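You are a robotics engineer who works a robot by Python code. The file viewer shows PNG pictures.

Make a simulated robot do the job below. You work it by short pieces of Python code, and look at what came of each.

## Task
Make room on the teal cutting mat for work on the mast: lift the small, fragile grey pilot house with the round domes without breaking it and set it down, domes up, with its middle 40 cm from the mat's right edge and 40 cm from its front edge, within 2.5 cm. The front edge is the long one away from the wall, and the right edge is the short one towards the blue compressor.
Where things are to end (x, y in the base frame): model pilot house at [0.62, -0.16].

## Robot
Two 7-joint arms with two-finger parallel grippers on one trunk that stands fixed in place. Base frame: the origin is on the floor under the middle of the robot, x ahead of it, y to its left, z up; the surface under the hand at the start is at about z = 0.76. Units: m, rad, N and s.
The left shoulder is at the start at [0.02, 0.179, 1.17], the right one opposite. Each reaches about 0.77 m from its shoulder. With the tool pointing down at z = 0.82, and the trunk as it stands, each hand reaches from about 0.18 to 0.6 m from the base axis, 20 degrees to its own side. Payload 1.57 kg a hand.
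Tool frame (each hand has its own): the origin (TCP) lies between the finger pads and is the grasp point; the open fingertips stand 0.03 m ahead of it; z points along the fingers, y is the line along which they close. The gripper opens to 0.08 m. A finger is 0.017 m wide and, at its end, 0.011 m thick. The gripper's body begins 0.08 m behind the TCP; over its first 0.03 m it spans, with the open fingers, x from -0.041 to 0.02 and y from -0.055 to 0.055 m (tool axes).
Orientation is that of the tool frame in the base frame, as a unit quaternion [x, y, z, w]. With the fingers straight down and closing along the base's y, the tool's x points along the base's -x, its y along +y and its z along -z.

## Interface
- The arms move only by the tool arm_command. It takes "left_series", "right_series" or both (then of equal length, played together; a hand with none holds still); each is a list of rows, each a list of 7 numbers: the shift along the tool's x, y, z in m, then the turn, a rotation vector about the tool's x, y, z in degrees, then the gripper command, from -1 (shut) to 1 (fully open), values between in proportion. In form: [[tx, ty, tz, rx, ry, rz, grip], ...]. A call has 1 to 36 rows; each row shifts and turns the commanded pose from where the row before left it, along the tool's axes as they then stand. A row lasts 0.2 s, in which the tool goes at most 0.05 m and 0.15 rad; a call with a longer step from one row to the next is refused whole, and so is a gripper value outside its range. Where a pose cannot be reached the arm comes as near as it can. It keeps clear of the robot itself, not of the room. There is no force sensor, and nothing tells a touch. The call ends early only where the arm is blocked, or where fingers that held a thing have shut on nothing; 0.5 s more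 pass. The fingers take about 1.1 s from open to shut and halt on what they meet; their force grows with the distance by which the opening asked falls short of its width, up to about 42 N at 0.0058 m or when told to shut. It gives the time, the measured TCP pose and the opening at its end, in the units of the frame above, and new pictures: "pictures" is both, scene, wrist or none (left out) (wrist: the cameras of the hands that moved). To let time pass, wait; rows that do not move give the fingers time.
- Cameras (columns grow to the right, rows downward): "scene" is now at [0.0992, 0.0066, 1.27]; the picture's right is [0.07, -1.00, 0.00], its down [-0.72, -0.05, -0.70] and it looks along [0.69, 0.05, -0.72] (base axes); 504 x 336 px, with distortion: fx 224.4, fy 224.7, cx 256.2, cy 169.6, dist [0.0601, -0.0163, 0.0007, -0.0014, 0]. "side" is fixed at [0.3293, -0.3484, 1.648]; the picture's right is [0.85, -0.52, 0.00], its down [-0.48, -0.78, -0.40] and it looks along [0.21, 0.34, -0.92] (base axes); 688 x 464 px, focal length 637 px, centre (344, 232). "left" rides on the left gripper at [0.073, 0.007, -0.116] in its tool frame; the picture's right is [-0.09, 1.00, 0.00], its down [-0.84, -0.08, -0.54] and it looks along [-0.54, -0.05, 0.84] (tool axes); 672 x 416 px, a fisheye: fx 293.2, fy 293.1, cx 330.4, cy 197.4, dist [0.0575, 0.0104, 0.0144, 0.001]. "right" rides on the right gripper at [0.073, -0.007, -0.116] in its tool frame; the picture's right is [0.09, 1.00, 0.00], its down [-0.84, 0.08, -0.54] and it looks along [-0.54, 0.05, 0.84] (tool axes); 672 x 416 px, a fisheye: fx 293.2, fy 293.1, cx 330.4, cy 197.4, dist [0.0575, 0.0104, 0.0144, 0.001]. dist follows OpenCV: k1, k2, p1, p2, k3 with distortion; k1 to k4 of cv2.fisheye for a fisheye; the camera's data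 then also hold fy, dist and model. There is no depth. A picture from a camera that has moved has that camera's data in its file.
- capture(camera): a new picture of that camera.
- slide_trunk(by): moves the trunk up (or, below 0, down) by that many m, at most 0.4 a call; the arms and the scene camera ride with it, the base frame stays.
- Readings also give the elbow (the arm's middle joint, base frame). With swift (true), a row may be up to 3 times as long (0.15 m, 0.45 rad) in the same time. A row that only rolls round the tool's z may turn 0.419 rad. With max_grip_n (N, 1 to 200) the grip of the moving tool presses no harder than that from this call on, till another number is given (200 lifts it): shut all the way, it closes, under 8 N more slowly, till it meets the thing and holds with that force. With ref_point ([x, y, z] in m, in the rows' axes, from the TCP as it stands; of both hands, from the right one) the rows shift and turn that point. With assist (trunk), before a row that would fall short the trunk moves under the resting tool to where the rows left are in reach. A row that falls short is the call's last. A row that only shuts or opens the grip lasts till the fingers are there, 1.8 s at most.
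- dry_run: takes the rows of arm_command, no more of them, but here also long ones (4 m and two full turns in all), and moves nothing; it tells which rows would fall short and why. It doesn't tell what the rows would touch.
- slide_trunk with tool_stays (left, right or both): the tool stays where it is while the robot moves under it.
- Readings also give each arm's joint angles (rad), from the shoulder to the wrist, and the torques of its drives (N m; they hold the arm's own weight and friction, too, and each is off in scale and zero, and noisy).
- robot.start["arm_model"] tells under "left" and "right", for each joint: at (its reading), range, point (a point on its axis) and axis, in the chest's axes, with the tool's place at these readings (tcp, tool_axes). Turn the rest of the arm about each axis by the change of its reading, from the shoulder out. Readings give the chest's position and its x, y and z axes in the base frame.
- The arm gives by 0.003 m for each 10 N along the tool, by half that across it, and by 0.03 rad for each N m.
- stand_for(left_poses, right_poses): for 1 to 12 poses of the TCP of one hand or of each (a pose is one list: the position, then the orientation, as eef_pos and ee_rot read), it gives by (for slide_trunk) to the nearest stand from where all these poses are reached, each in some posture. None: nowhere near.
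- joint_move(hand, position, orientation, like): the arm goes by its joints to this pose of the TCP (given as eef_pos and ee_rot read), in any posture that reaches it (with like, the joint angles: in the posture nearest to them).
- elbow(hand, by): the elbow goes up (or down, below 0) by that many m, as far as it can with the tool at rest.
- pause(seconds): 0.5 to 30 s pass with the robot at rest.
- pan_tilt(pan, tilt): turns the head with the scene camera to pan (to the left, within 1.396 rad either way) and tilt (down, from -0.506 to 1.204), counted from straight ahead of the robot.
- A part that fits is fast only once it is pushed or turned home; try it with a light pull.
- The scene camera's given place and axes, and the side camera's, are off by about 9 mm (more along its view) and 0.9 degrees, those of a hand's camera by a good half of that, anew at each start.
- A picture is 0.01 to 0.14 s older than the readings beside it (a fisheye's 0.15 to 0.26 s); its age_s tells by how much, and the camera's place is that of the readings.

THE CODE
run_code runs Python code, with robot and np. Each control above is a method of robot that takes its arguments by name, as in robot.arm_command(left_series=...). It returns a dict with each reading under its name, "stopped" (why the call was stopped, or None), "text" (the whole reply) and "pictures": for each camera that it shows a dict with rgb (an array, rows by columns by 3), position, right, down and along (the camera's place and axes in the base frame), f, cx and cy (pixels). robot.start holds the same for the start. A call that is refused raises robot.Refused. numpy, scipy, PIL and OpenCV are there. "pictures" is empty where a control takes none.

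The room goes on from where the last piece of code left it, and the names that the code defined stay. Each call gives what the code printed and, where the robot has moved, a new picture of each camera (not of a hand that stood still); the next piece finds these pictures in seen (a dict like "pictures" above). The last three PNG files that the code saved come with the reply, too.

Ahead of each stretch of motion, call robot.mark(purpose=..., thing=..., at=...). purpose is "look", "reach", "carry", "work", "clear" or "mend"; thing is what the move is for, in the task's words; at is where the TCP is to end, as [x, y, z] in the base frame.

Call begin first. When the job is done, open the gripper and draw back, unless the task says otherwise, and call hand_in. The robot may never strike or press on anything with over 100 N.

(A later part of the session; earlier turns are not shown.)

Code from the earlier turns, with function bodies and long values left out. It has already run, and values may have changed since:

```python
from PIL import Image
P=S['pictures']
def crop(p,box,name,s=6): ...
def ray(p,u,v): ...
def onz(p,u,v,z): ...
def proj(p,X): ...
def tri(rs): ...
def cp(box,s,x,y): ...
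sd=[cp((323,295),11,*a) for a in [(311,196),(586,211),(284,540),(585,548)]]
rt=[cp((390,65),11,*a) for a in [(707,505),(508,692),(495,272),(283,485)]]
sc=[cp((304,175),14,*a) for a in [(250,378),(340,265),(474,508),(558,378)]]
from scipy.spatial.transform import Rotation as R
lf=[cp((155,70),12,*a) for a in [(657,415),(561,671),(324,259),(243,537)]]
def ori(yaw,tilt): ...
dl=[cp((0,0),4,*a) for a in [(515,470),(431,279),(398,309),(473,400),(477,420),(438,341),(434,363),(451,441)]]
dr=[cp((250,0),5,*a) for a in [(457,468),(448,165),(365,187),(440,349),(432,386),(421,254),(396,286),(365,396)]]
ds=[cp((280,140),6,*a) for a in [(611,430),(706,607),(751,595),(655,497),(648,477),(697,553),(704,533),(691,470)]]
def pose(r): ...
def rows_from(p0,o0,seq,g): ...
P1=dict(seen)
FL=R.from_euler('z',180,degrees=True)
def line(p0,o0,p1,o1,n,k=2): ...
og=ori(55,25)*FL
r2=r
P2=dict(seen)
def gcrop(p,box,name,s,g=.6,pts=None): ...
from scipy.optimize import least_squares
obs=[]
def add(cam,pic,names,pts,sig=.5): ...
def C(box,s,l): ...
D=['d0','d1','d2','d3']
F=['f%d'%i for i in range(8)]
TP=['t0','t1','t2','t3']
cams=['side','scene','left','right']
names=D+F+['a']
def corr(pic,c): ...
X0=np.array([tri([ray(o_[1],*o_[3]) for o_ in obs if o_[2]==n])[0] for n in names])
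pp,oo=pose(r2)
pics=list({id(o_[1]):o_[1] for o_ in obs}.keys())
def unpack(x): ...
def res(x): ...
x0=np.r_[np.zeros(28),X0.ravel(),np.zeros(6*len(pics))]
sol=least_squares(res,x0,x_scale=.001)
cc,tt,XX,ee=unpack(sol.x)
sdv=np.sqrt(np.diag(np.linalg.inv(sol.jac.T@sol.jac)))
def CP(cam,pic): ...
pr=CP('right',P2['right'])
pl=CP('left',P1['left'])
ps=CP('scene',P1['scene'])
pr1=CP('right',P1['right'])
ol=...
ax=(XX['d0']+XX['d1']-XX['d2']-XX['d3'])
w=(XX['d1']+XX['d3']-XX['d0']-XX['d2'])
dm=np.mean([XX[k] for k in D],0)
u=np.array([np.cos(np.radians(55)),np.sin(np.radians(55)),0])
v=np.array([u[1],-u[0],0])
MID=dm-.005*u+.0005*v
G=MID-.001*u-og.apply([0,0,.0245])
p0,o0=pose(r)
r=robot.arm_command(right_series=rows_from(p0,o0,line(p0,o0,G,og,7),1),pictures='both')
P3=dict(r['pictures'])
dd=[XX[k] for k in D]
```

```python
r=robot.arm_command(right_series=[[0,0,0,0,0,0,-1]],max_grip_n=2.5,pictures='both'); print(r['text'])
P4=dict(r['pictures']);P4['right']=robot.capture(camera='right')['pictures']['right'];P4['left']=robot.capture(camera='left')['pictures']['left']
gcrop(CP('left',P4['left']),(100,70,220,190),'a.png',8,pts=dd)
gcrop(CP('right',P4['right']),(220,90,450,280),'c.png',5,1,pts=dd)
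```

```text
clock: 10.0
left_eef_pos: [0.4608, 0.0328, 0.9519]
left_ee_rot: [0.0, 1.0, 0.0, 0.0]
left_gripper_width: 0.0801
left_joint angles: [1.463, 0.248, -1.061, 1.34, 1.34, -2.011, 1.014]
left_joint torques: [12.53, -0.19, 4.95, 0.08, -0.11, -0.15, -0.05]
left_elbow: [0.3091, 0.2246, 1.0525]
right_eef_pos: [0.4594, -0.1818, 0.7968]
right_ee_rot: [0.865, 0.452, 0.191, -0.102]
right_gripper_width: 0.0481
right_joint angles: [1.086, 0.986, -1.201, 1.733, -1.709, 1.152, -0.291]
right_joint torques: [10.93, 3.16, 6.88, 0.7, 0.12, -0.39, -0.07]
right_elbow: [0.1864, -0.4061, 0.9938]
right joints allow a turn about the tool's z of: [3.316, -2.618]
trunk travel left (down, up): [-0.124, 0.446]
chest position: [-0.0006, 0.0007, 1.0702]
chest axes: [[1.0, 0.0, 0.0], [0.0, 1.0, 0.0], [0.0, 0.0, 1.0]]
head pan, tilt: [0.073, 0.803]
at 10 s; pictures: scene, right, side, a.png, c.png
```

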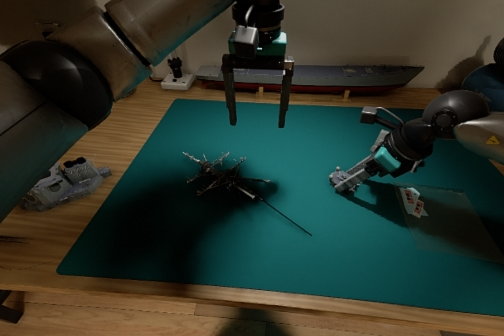

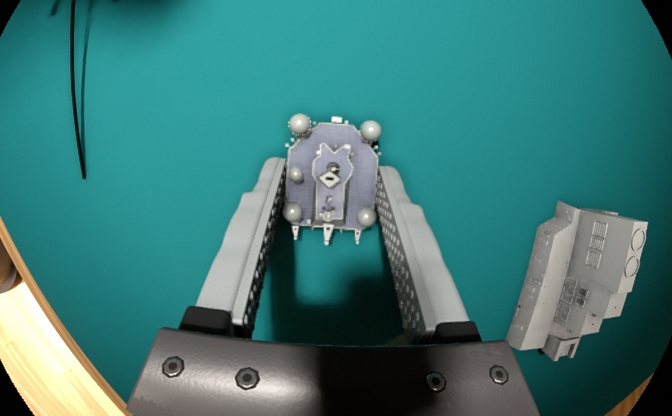

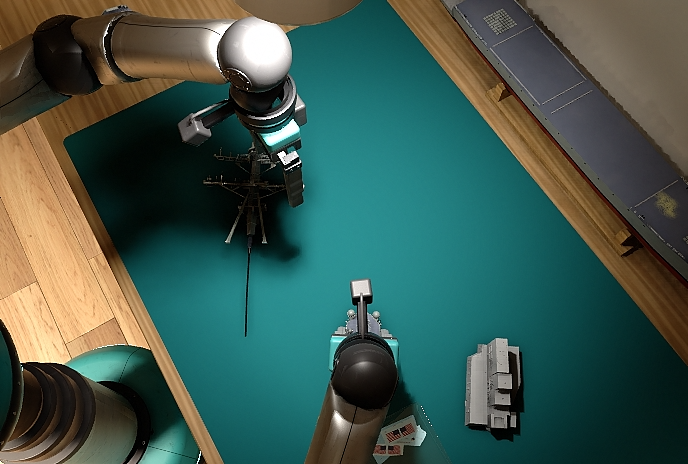

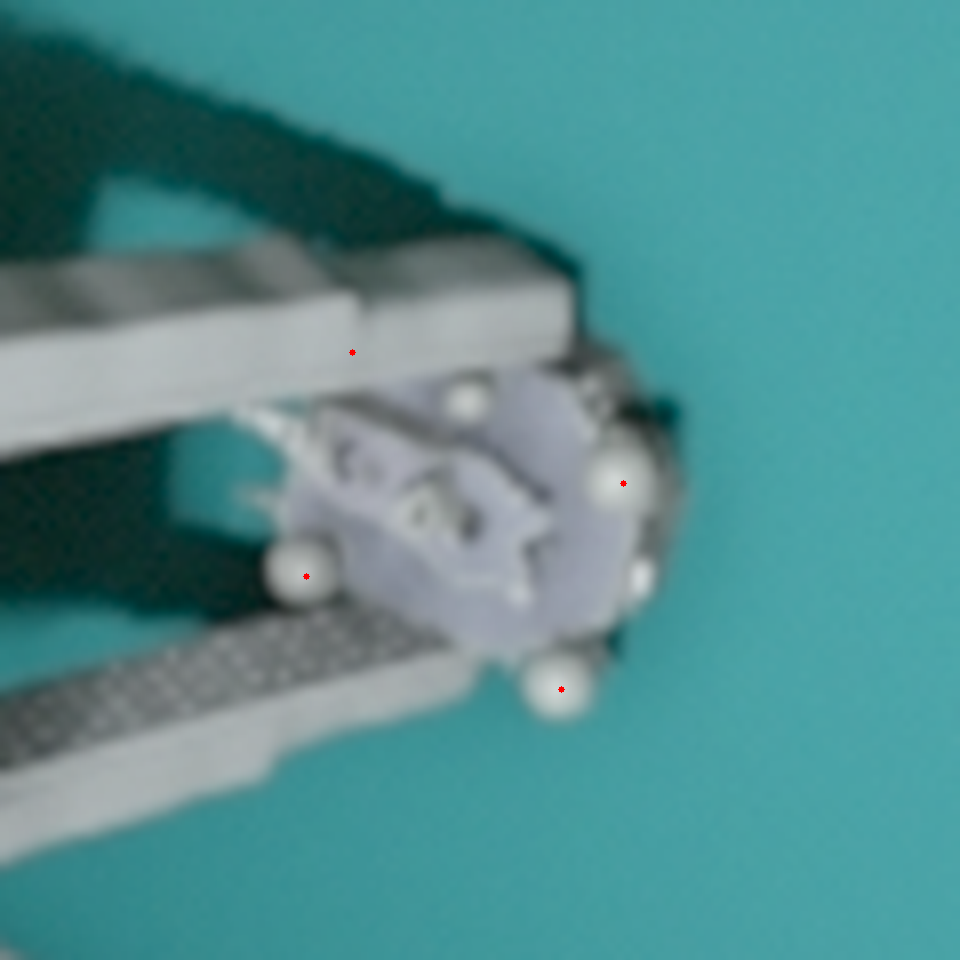

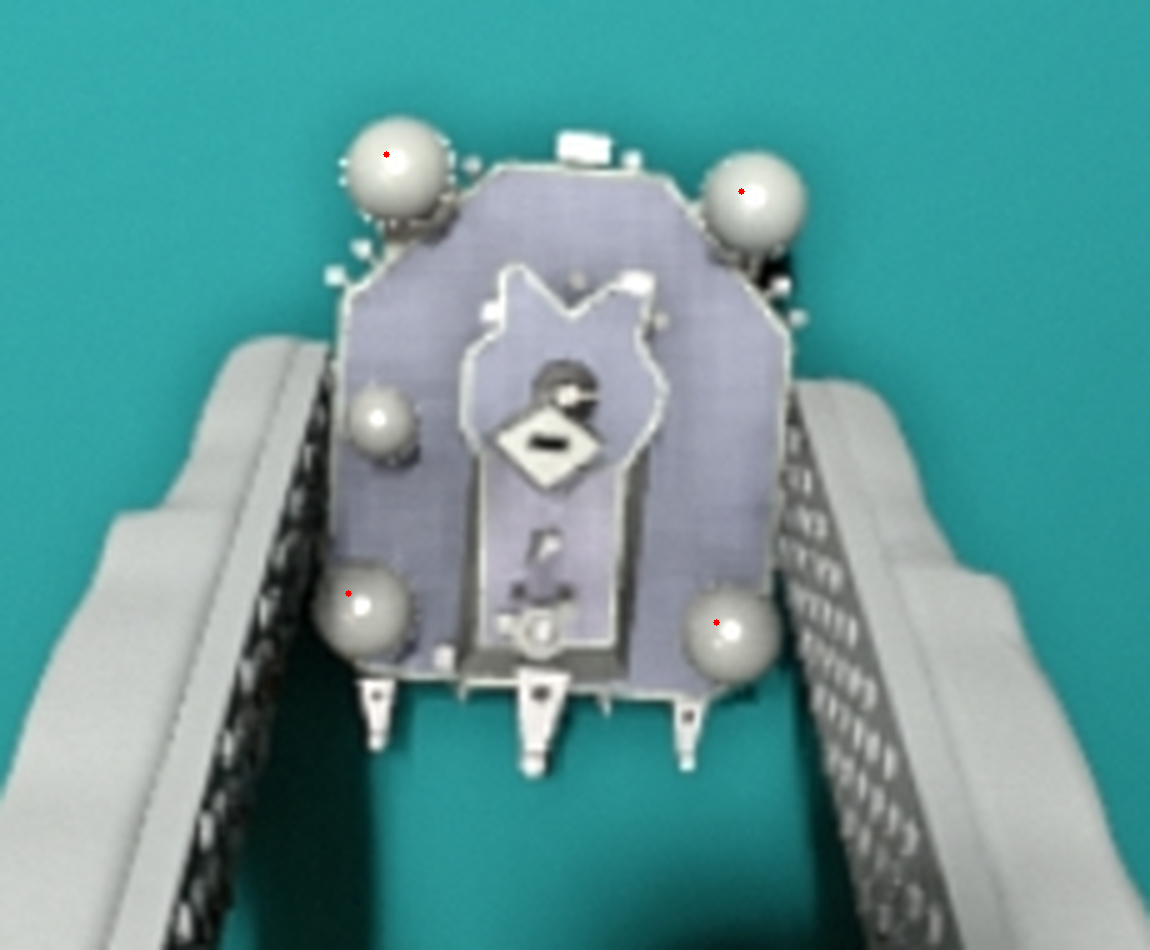

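```python
for n,pts in dict(scene=[(86,292),(500,325),(503,240),(424,134)],side=[(215,460),(688,365)],right=[(185,220),(162,10)],left=[(111,273),(0,65)]).items():
    for q in pts: print(n,q,onz(CP(n,P[n]),*q,.764))
pg,ogm=pose(r)
rel=ogm.inv().apply(MID-pg)
opm=R.from_euler('z',-26,degrees=True)*ogm
T=np.array([.62,-.16,MID[2]])-opm.apply(rel); print(T)
robot.mark(purpose='carry',thing='model pilot house',at=[float(x) for x in T])
r=robot.arm_command(right_series=rows_from(pg,ogm,line(pg,ogm,pg+[.003,0,.03],ogm,4),-1),max_grip_n=2.5,pictures='both'); print(r['text'])
P5=dict(r['pictures']);P5['right']=robot.capture(camera='right')['pictures']['right']
gcrop(P5['right'],(220,90,450,280),'c.png',5,1)
```

```text
scene (86, 292) [0.2254 0.3573 0.764 ]
scene (500, 325) [ 0.2317 -0.435   0.764 ]
scene (503, 240) [ 0.4096 -0.5543  0.764 ]
scene (424, 134) [ 0.8241 -0.5556  0.764 ]
side (215, 460) [ 0.2126 -0.2108  0.764 ]
side (688, 365) [ 0.8294 -0.4455  0.764 ]
right (185, 220) [ 0.7132 -0.5682  0.764 ]
right (162, 10) [ 0.3548 -0.555   0.764 ]
left (111, 273) [ 0.8255 -0.5589  0.764 ]
left (0, 65) [ 0.3117 -0.5565  0.764 ]
[ 0.6096 -0.165   0.7968]
clock: 11.4
left_eef_pos: [0.4608, 0.0328, 0.9519]
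left_ee_rot: [0.0, 1.0, 0.0, 0.0]
left_gripper_width: 0.0801
left_joint angles: [1.463, 0.248, -1.061, 1.34, 1.34, -2.011, 1.014]
left_joint torques: [12.16, 0.2, 5.0, 0.76, -0.12, -0.17, 0.03]
left_elbow: [0.3091, 0.2246, 1.0525]
right_eef_pos: [0.4635, -0.1818, 0.8274]
right_ee_rot: [0.865, 0.452, 0.192, -0.101]
right_gripper_width: 0.0486
right_joint angles: [1.143, 0.984, -1.173, 1.74, -1.674, 1.222, -0.279]
right_joint torques: [11.24, 2.37, 6.85, 0.76, 0.09, -0.41, -0.09]
right_elbow: [0.1918, -0.4059, 1.0057]
right joints allow a turn about the tool's z of: [3.316, -2.618]
trunk travel left (down, up): [-0.124, 0.446]
chest position: [-0.0006, 0.0007, 1.0702]
chest axes: [[1.0, 0.0, 0.0], [0.0, 1.0, 0.0], [0.0, 0.0, 1.0]]
head pan, tilt: [0.073, 0.803]
at 12 s; pictures: scene, right, side, c.png
```

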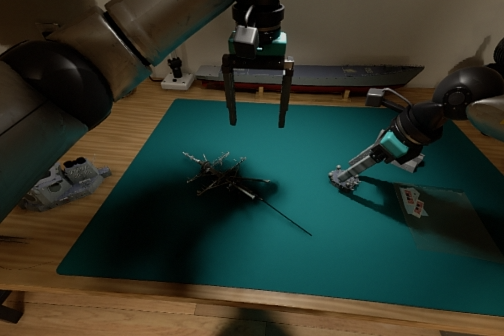

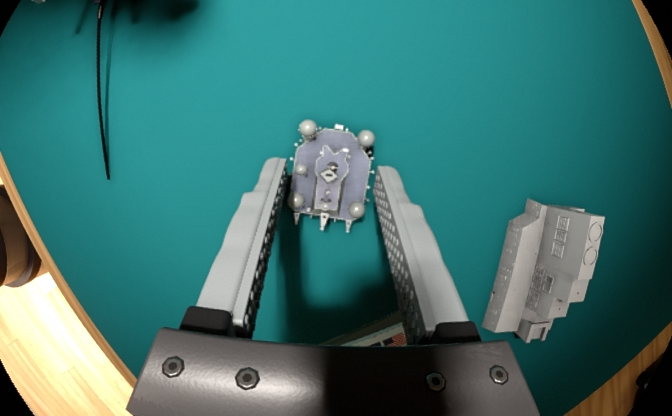

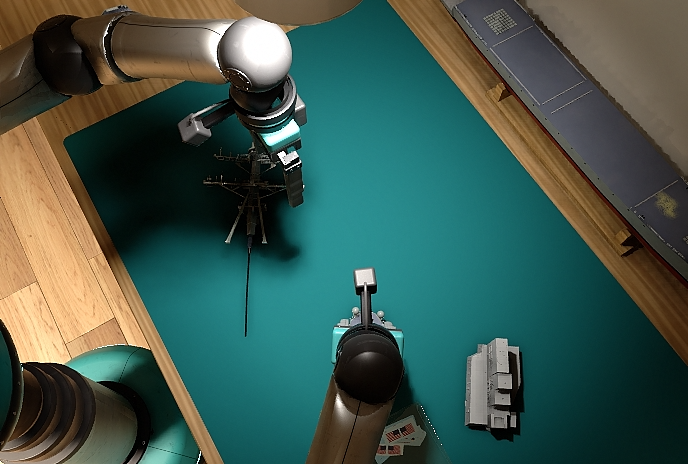

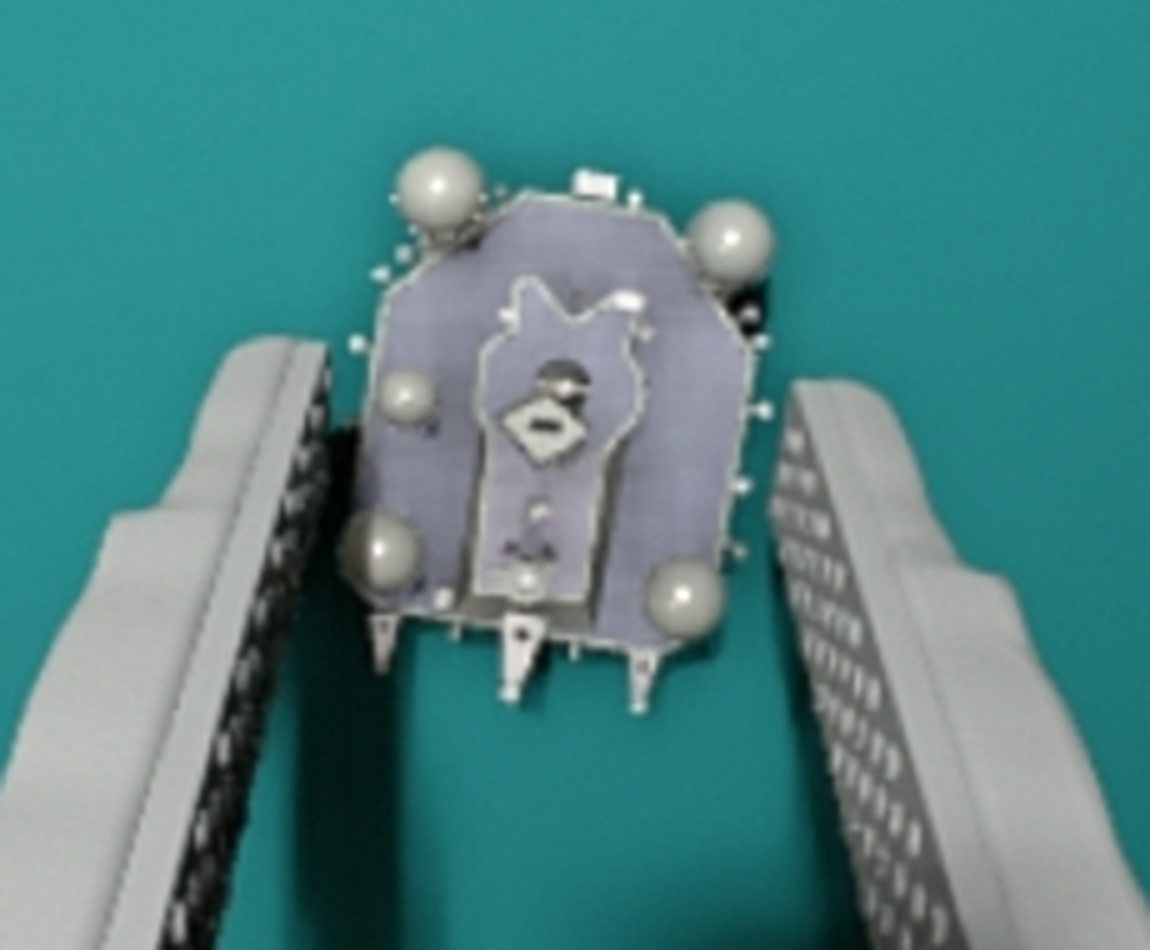

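```python
r=robot.pause(seconds=0.5); print(r['clock'],r['right_gripper_width'],r['right_eef_pos'],r['stopped'])
P6={k:robot.capture(camera=k)['pictures'][k] for k in('right','left','scene')}
gcrop(CP('left',P6['left']),(90,60,220,200),'a.png',8,pts=dd)
gcrop(CP('scene',P6['scene']),(310,140,400,215),'b.png',12,pts=dd)
gcrop(CP('right',P6['right']),(250,105,410,245),'c.png',7,1,pts=dd)
```

```text
14.3 0.0049 [0.4636, -0.1817, 0.8275] None
at 14 s; pictures: scene, right, side, a.png, b.png, c.png
```

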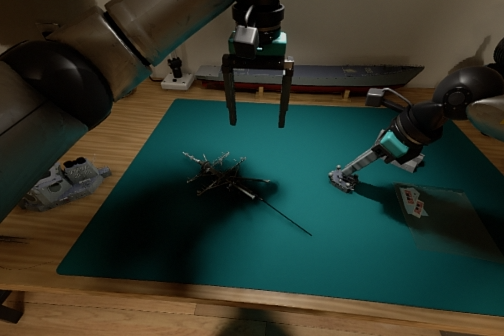

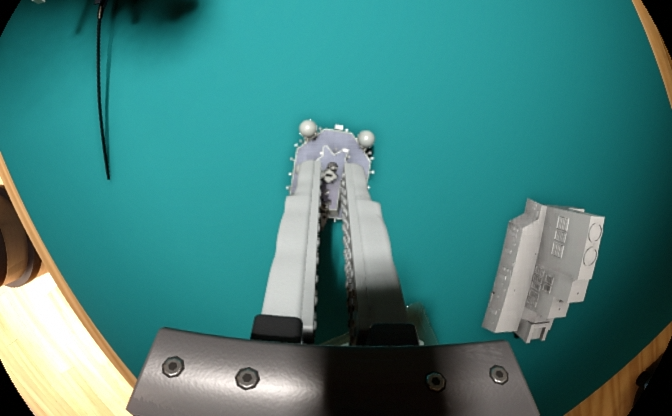

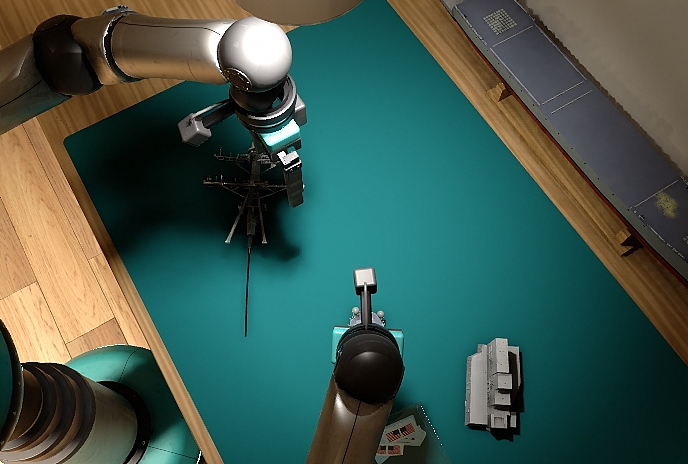

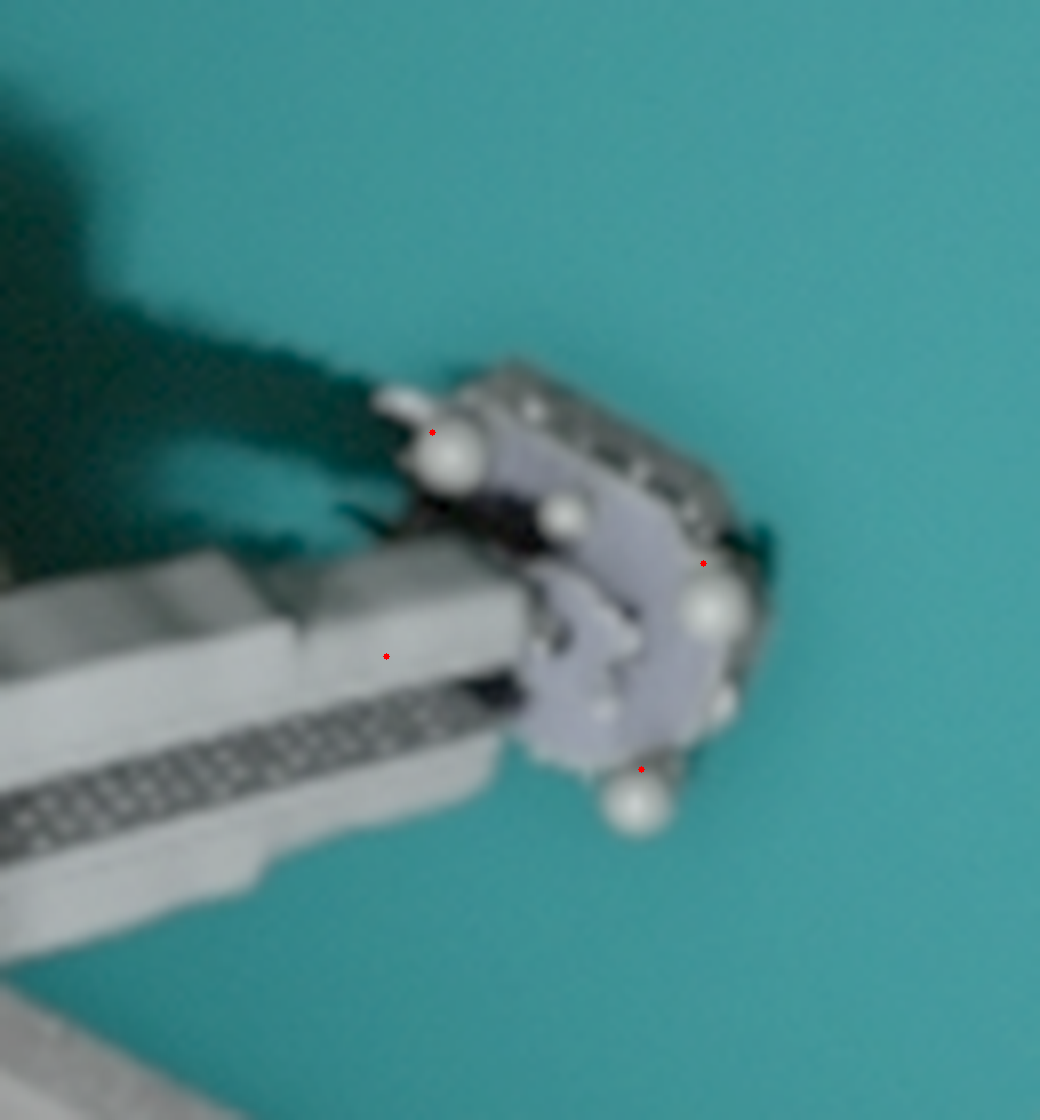

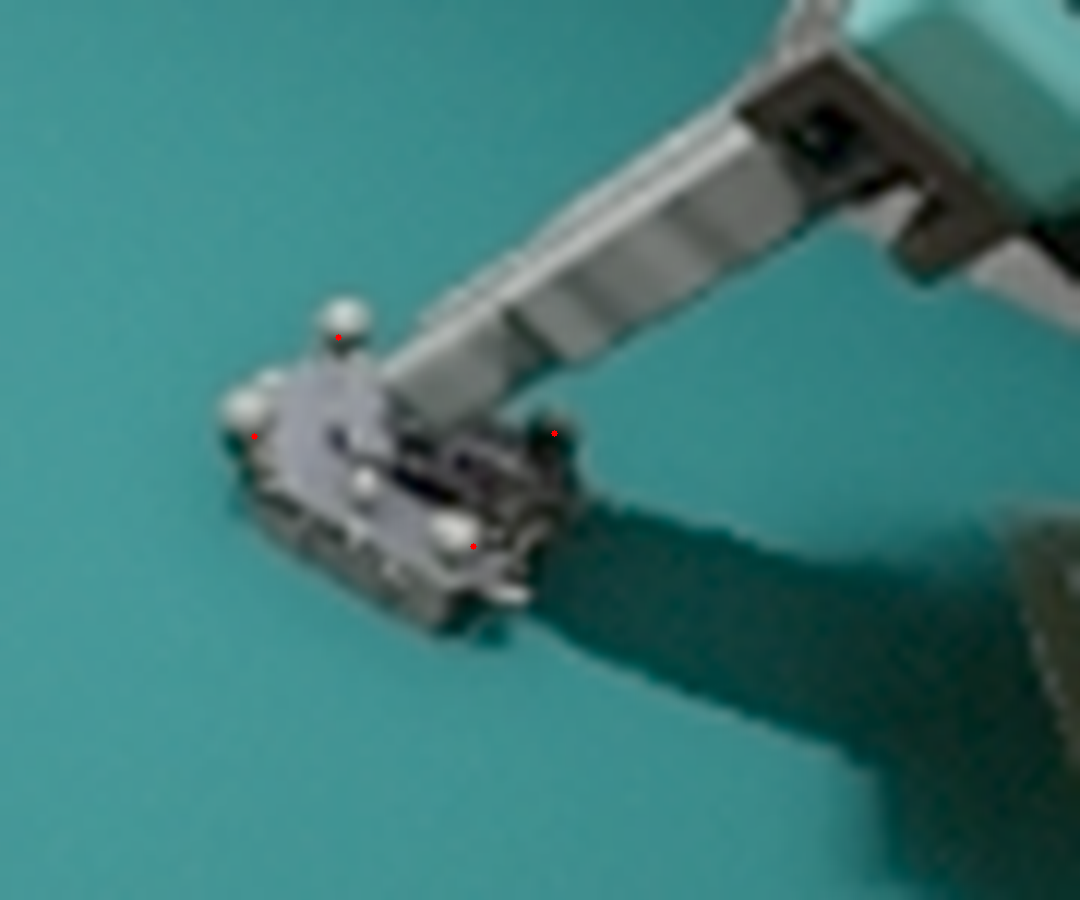

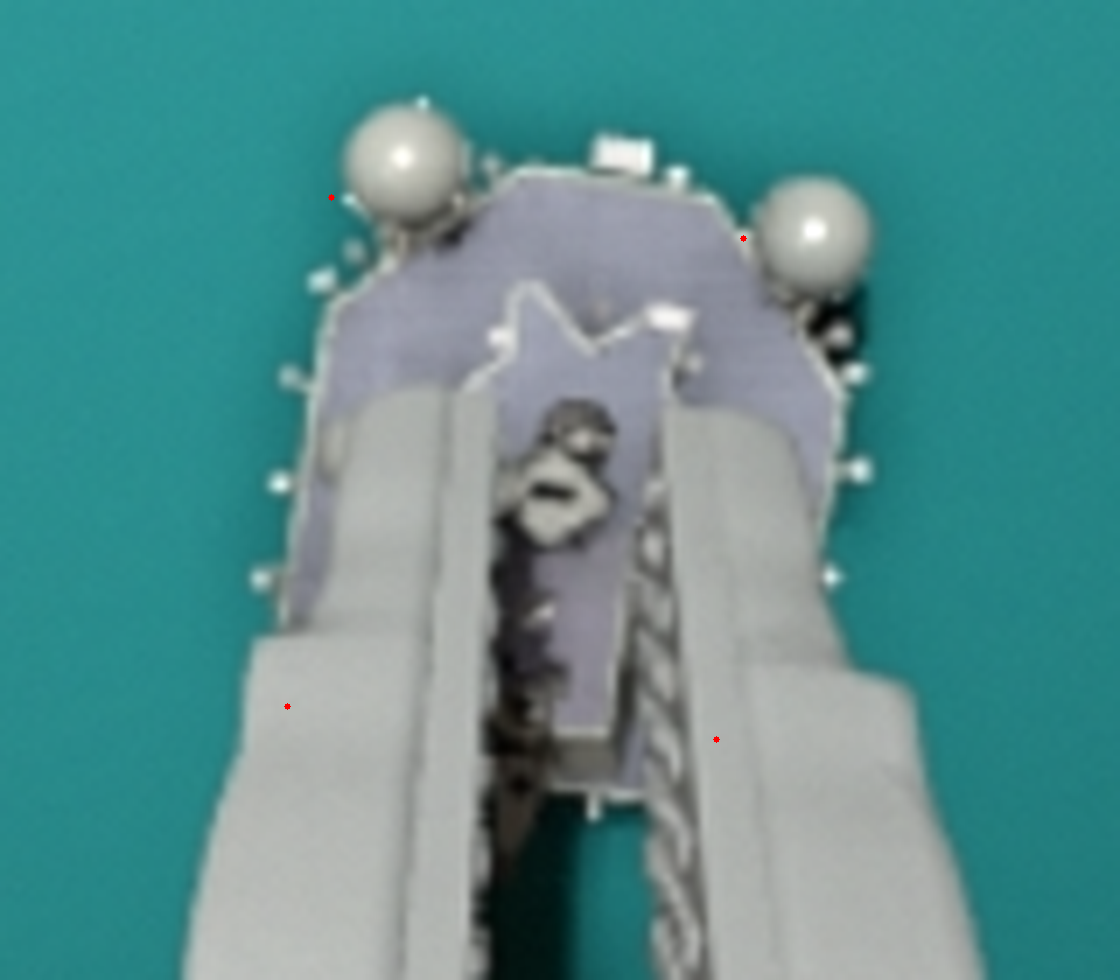

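```python
ims=[]
for nm,pc in(('P4',P4['scene']),('P5',P5['scene']),('P6',P6['scene'])):
    print(nm,pc['age_s']); gcrop(CP('scene',pc),(315,145,385,205),'t.png',9,pts=dd); ims.append(np.array(Image.open('t.png')))
import os; os.remove('t.png')
Image.fromarray(np.hstack(ims)).save('a.png')
print(P5.keys(),P5['right']['age_s'])
pr5=CP('right',P5['right']); pr4=CP('right',P4['right'])
n5=np.array([onz(pr5,*q,.7875) for q in C((220,90),5,[(440,189),(732,241),(380,550),(685,598)])])
n4=np.array([onz(pr4,*q,.7875) for q in C((220,90),5,[(398,170),(755,203),(362,609),(732,634)])])
pl6=CP('left',P6['left'])
l6=np.array([onz(pl6,*q,.7875) for q in C((90,60),8,[(713,610),(636,803),(449,456)])])
print(np.array(dd));print(n4);print(n5);print(l6)
c=robot.capture(camera='right');print(c['text'])
gcrop(c['pictures']['right'],(220,90,450,280),'c.png',5,1)
```

```text
P4 0.087
P5 0.09
P6 0.086
dict_keys(['scene', 'right']) 0.259
[[ 0.4671 -0.14    0.7871]
 [ 0.4957 -0.1608  0.7874]
 [ 0.4415 -0.1756  0.7878]
 [ 0.472  -0.1971  0.7878]]
[[ 0.4673 -0.142   0.7875]
 [ 0.4962 -0.1625  0.7875]
 [ 0.4418 -0.1777  0.7875]
 [ 0.4727 -0.199   0.7875]]
[[ 0.4742 -0.1407  0.7875]
 [ 0.5012 -0.1635  0.7875]
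 [ 0.4459 -0.1741  0.7875]
 [ 0.4747 -0.1981  0.7875]]
[[ 0.4738 -0.1406  0.7875]
 [ 0.5006 -0.1637  0.7875]
 [ 0.4452 -0.1745  0.7875]]
taken
at 14 s; pictures: a.png, c.png
```

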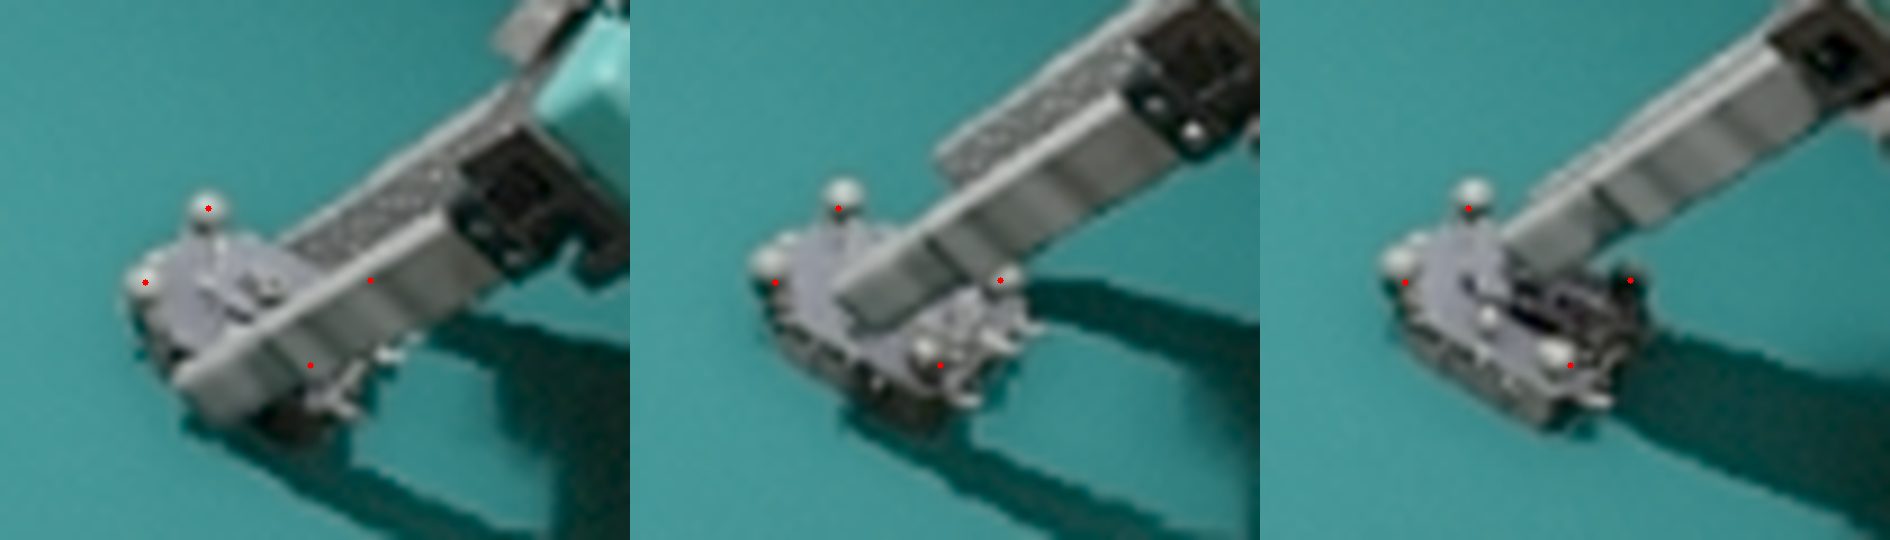

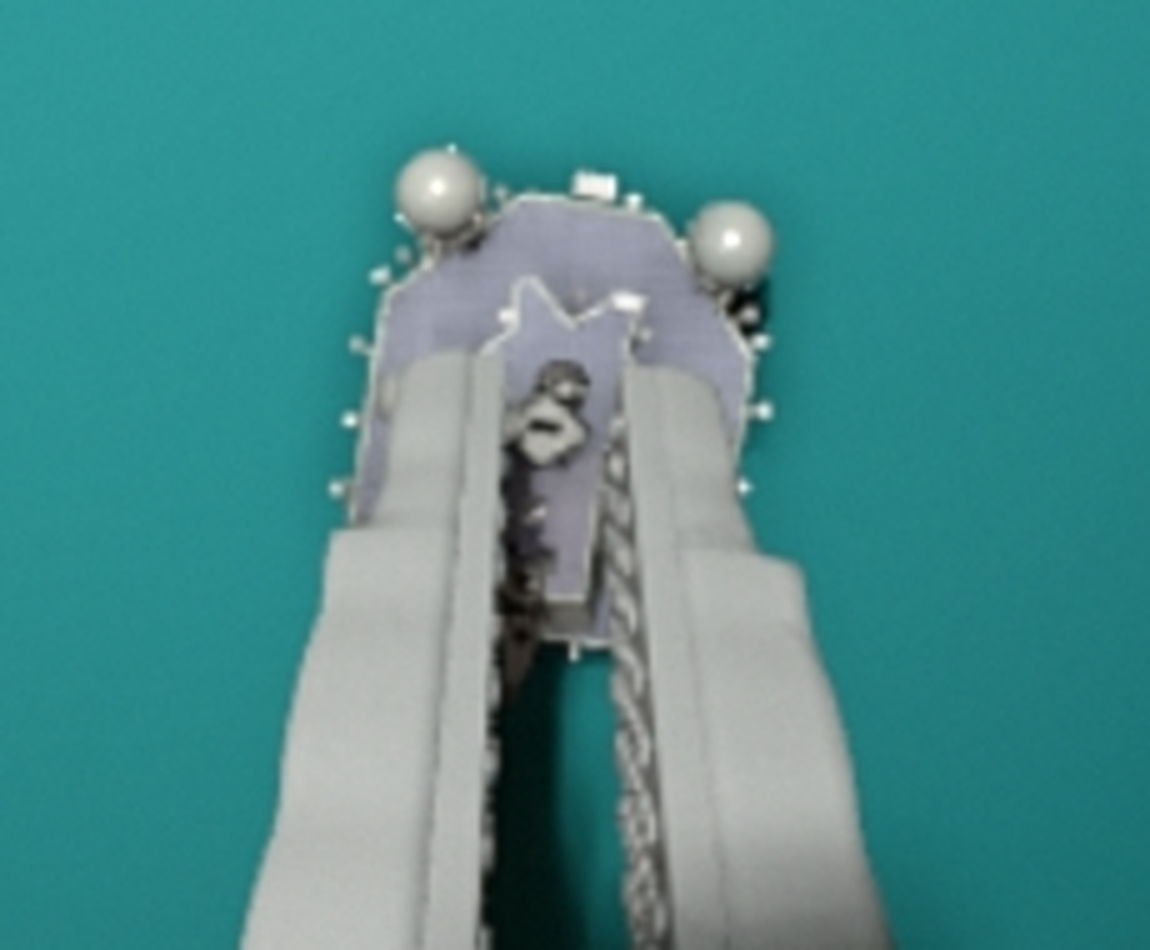

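```python
yaw=50.6
u=np.array([np.cos(np.radians(yaw)),np.sin(np.radians(yaw)),0]); v=np.array([u[1],-u[0],0])
dm2=n5.mean(0)+[-.0003,-.0001,0]; dd2=list(n5)
MID=dm2-.005*u+.0005*v; MID[2]=.776
og=ori(yaw,25)*FL
G=dm2-.0135*u+.0005*v; G[2]=.7975
robot.mark(purpose='mend',thing='model pilot house',at=[float(x) for x in G])
r=robot.arm_command(right_series=[[0,0,0,0,0,0,.7]],max_grip_n=5); print(r['clock'],r['right_gripper_width'],r['stopped'])
if r['right_gripper_width']>.063:
    p0,o0=pose(r)
    r=robot.arm_command(right_series=rows_from(p0,o0,line(p0,o0,G,og,5),.7),pictures='both'); print(r['clock'],r['right_gripper_width'],r['right_eef_pos'],G,r['stopped'])
    P7=dict(r['pictures']);P7['left']=robot.capture(camera='left')['pictures']['left']
    gcrop(CP('left',P7['left']),(100,70,220,190),'a.png',8,pts=dd2)
    gcrop(CP('right',P7['right']),(220,90,450,280),'c.png',5,1,pts=dd2)
```

```text
15.4 0.0678 None
16.7 0.0678 [0.4653, -0.1802, 0.7972] [ 0.4655 -0.1799  0.7975] None
at 17 s; pictures: scene, right, side, a.png, c.png
```

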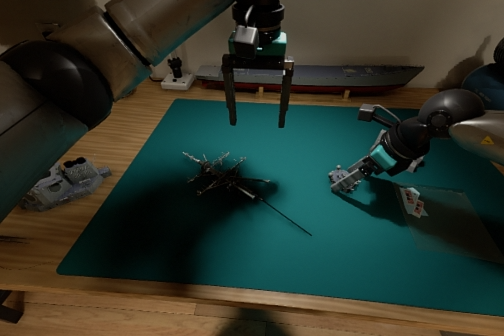

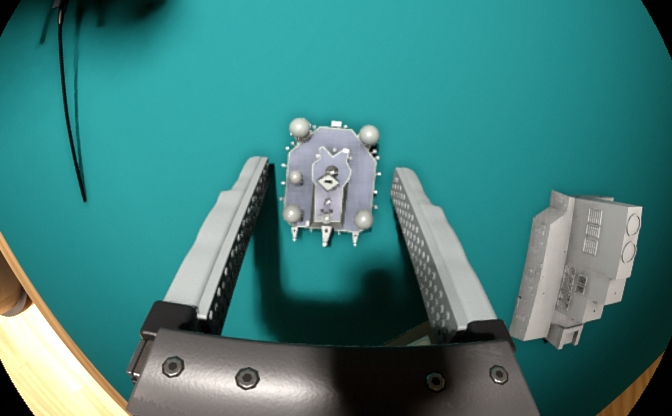

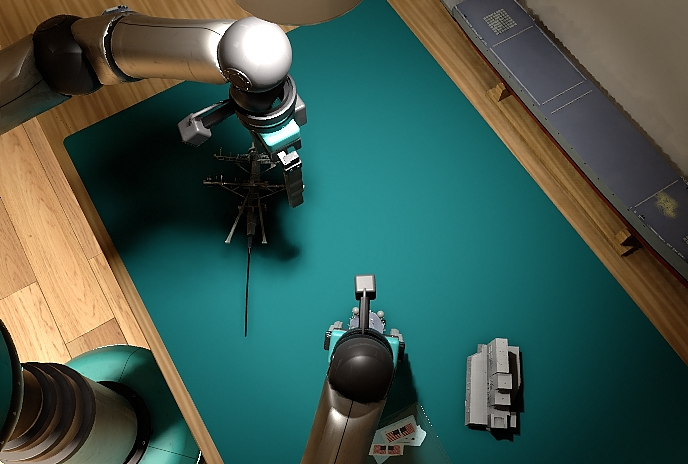

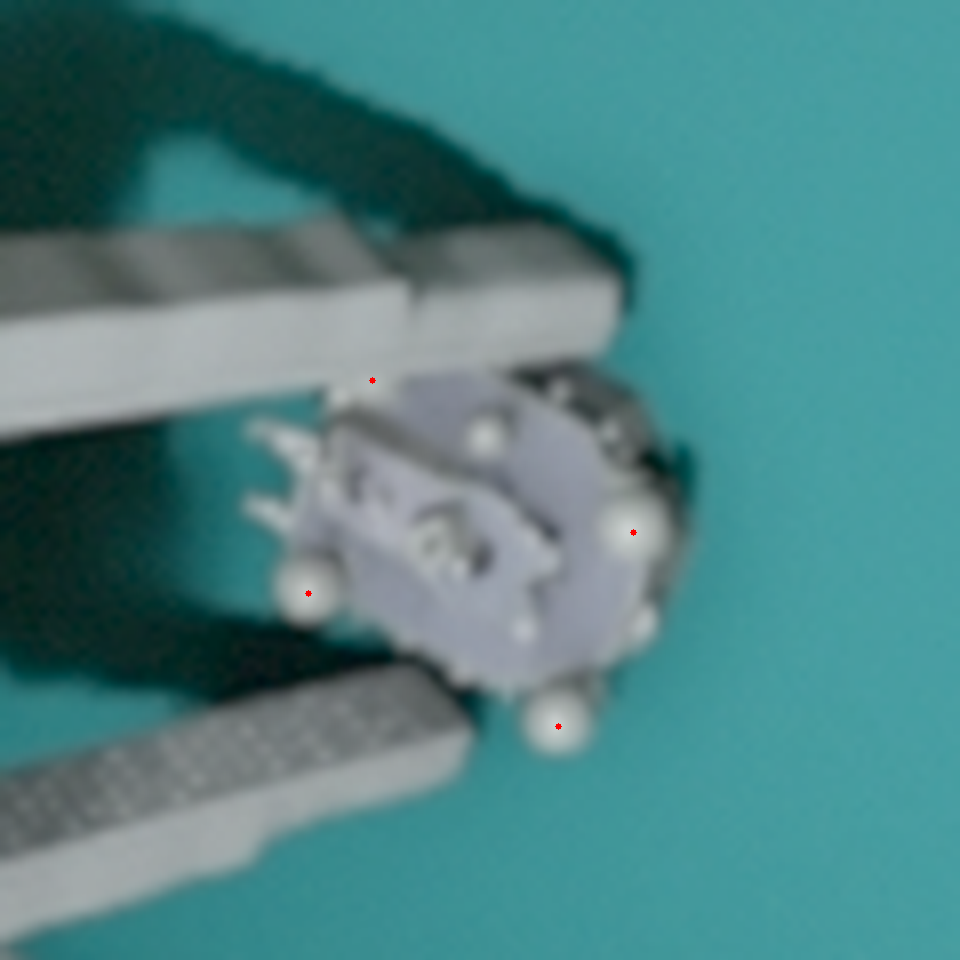

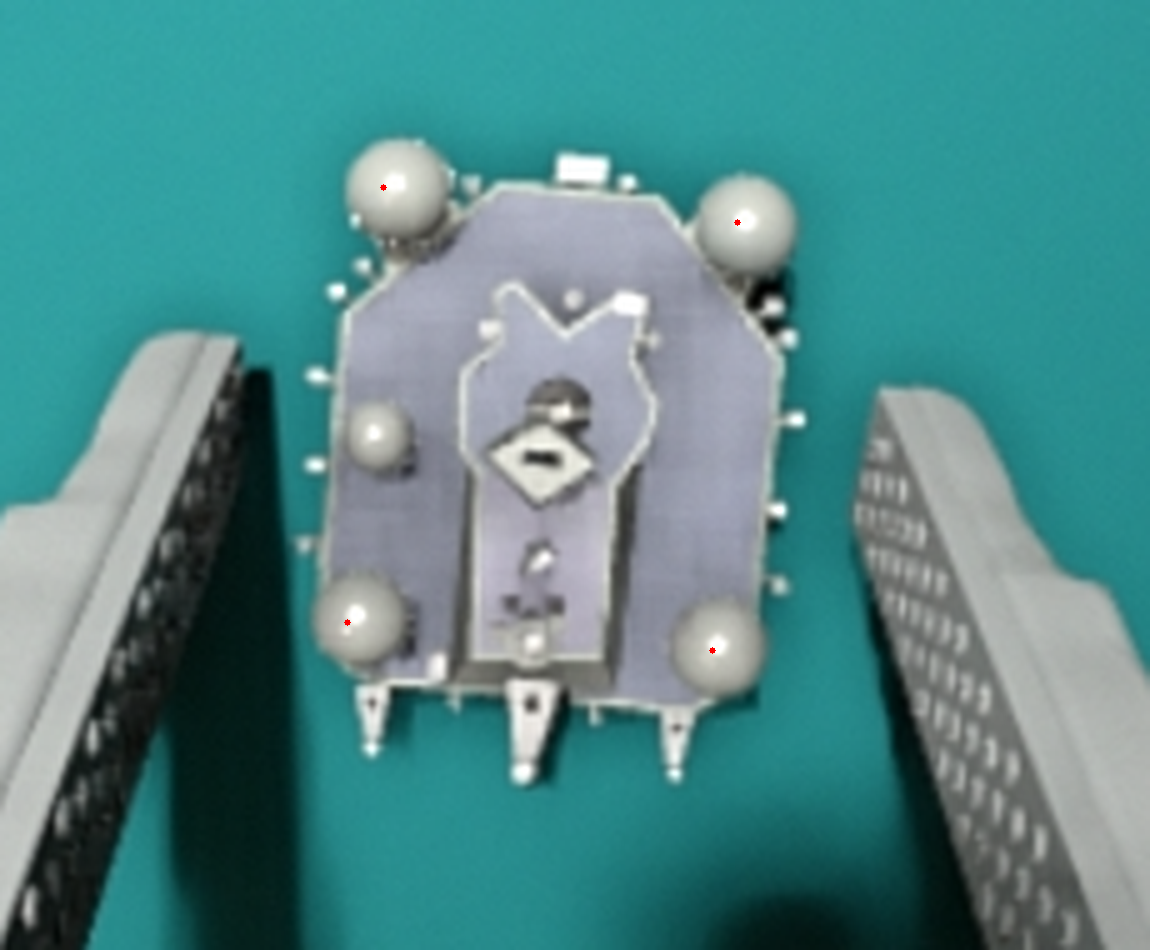

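```python
r=robot.arm_command(right_series=[[0,0,0,0,0,0,-1]],max_grip_n=5); print(r['clock'],r['right_gripper_width'],r['stopped'])
r=robot.pause(seconds=.5); print(r['clock'],r['right_gripper_width'],r['right_eef_pos'],r['stopped'])
P8={k:robot.capture(camera=k)['pictures'][k] for k in('right','left')}
gcrop(CP('right',P8['right']),(220,90,450,280),'c.png',5,1)
```

```text
18.5 0.048 None
19.0 0.048 [0.4654, -0.1802, 0.797] None
at 19 s; pictures: scene, right, side, c.png
```

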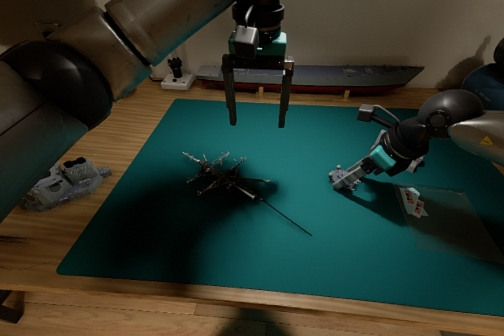

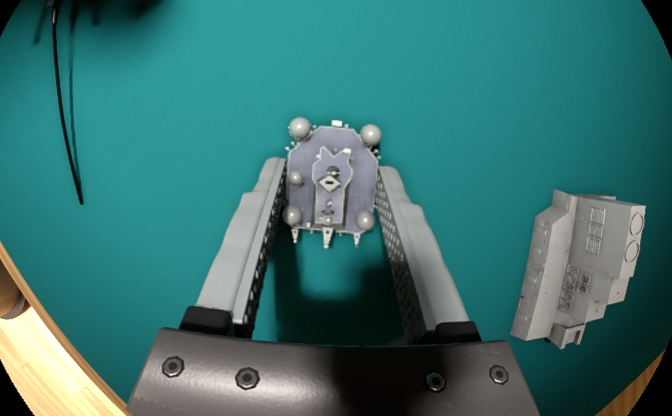

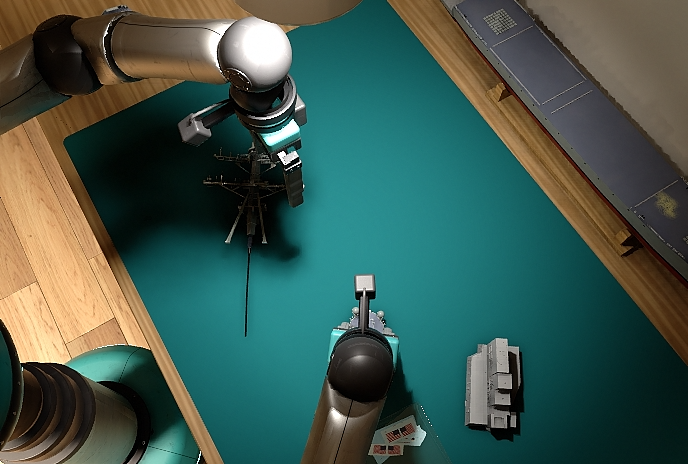

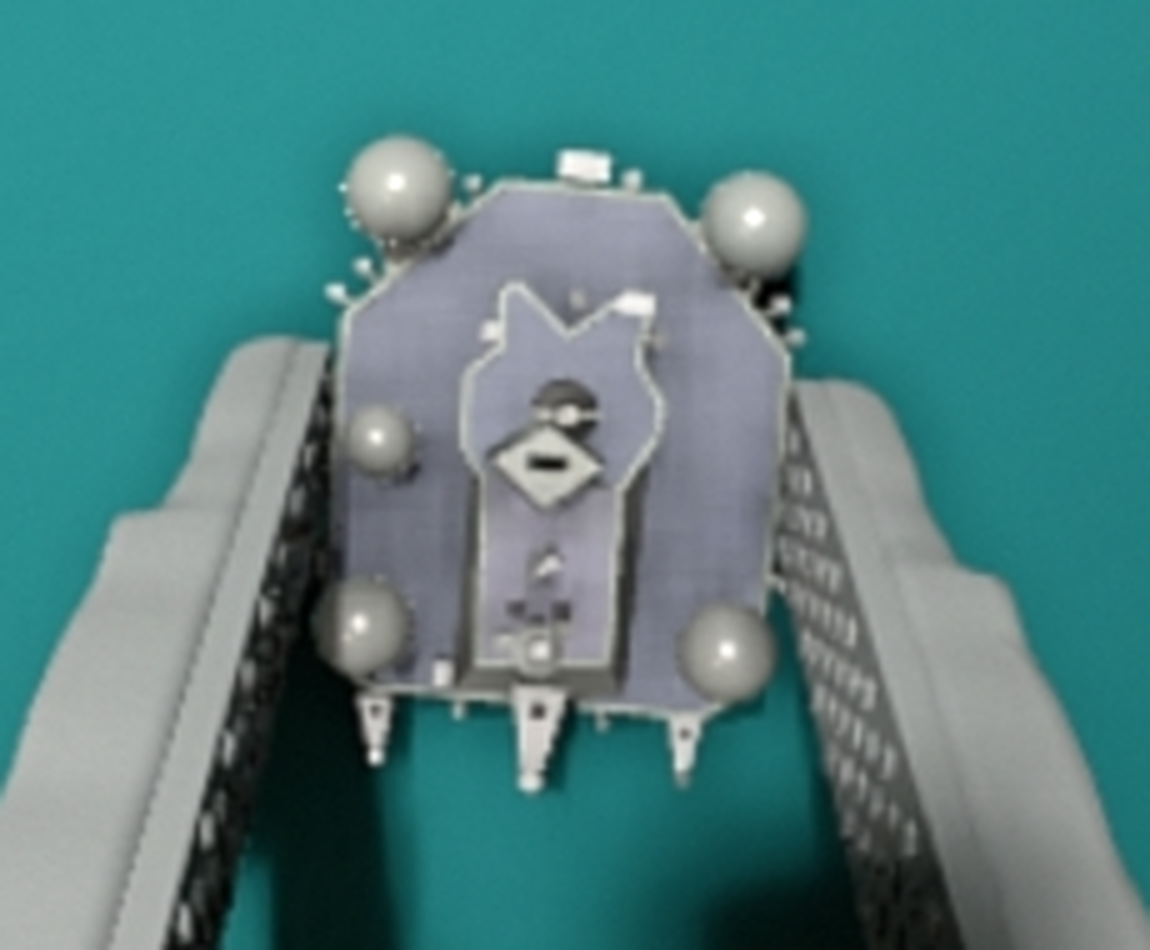

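```python
pg,ogm=pose(r)
rel=ogm.inv().apply(MID-pg)
opm=R.from_euler('z',-22,degrees=True)*ogm
T=np.array([.62,-.16,MID[2]])-opm.apply(rel); print(T)
robot.mark(purpose='carry',thing='model pilot house',at=[float(x) for x in T])
r=robot.arm_command(right_series=rows_from(pg,ogm,line(pg,ogm,pg+[0,0,.01],ogm,3),-1),pictures='both'); print(r['clock'],r['right_gripper_width'],r['right_eef_pos'],r['stopped'])
P9=dict(r['pictures']);P9['left']=robot.capture(camera='left')['pictures']['left']
gcrop(P9['right'],(220,90,450,280),'c.png',5,1)
gcrop(CP('left',P9['left']),(100,70,220,190),'a.png',8,pts=dd2)
```

```text
[ 0.6123 -0.1643  0.797 ]
20.0 0.048 [0.4659, -0.1807, 0.8069] None
at 20 s; pictures: scene, right, side, c.png, a.png
```

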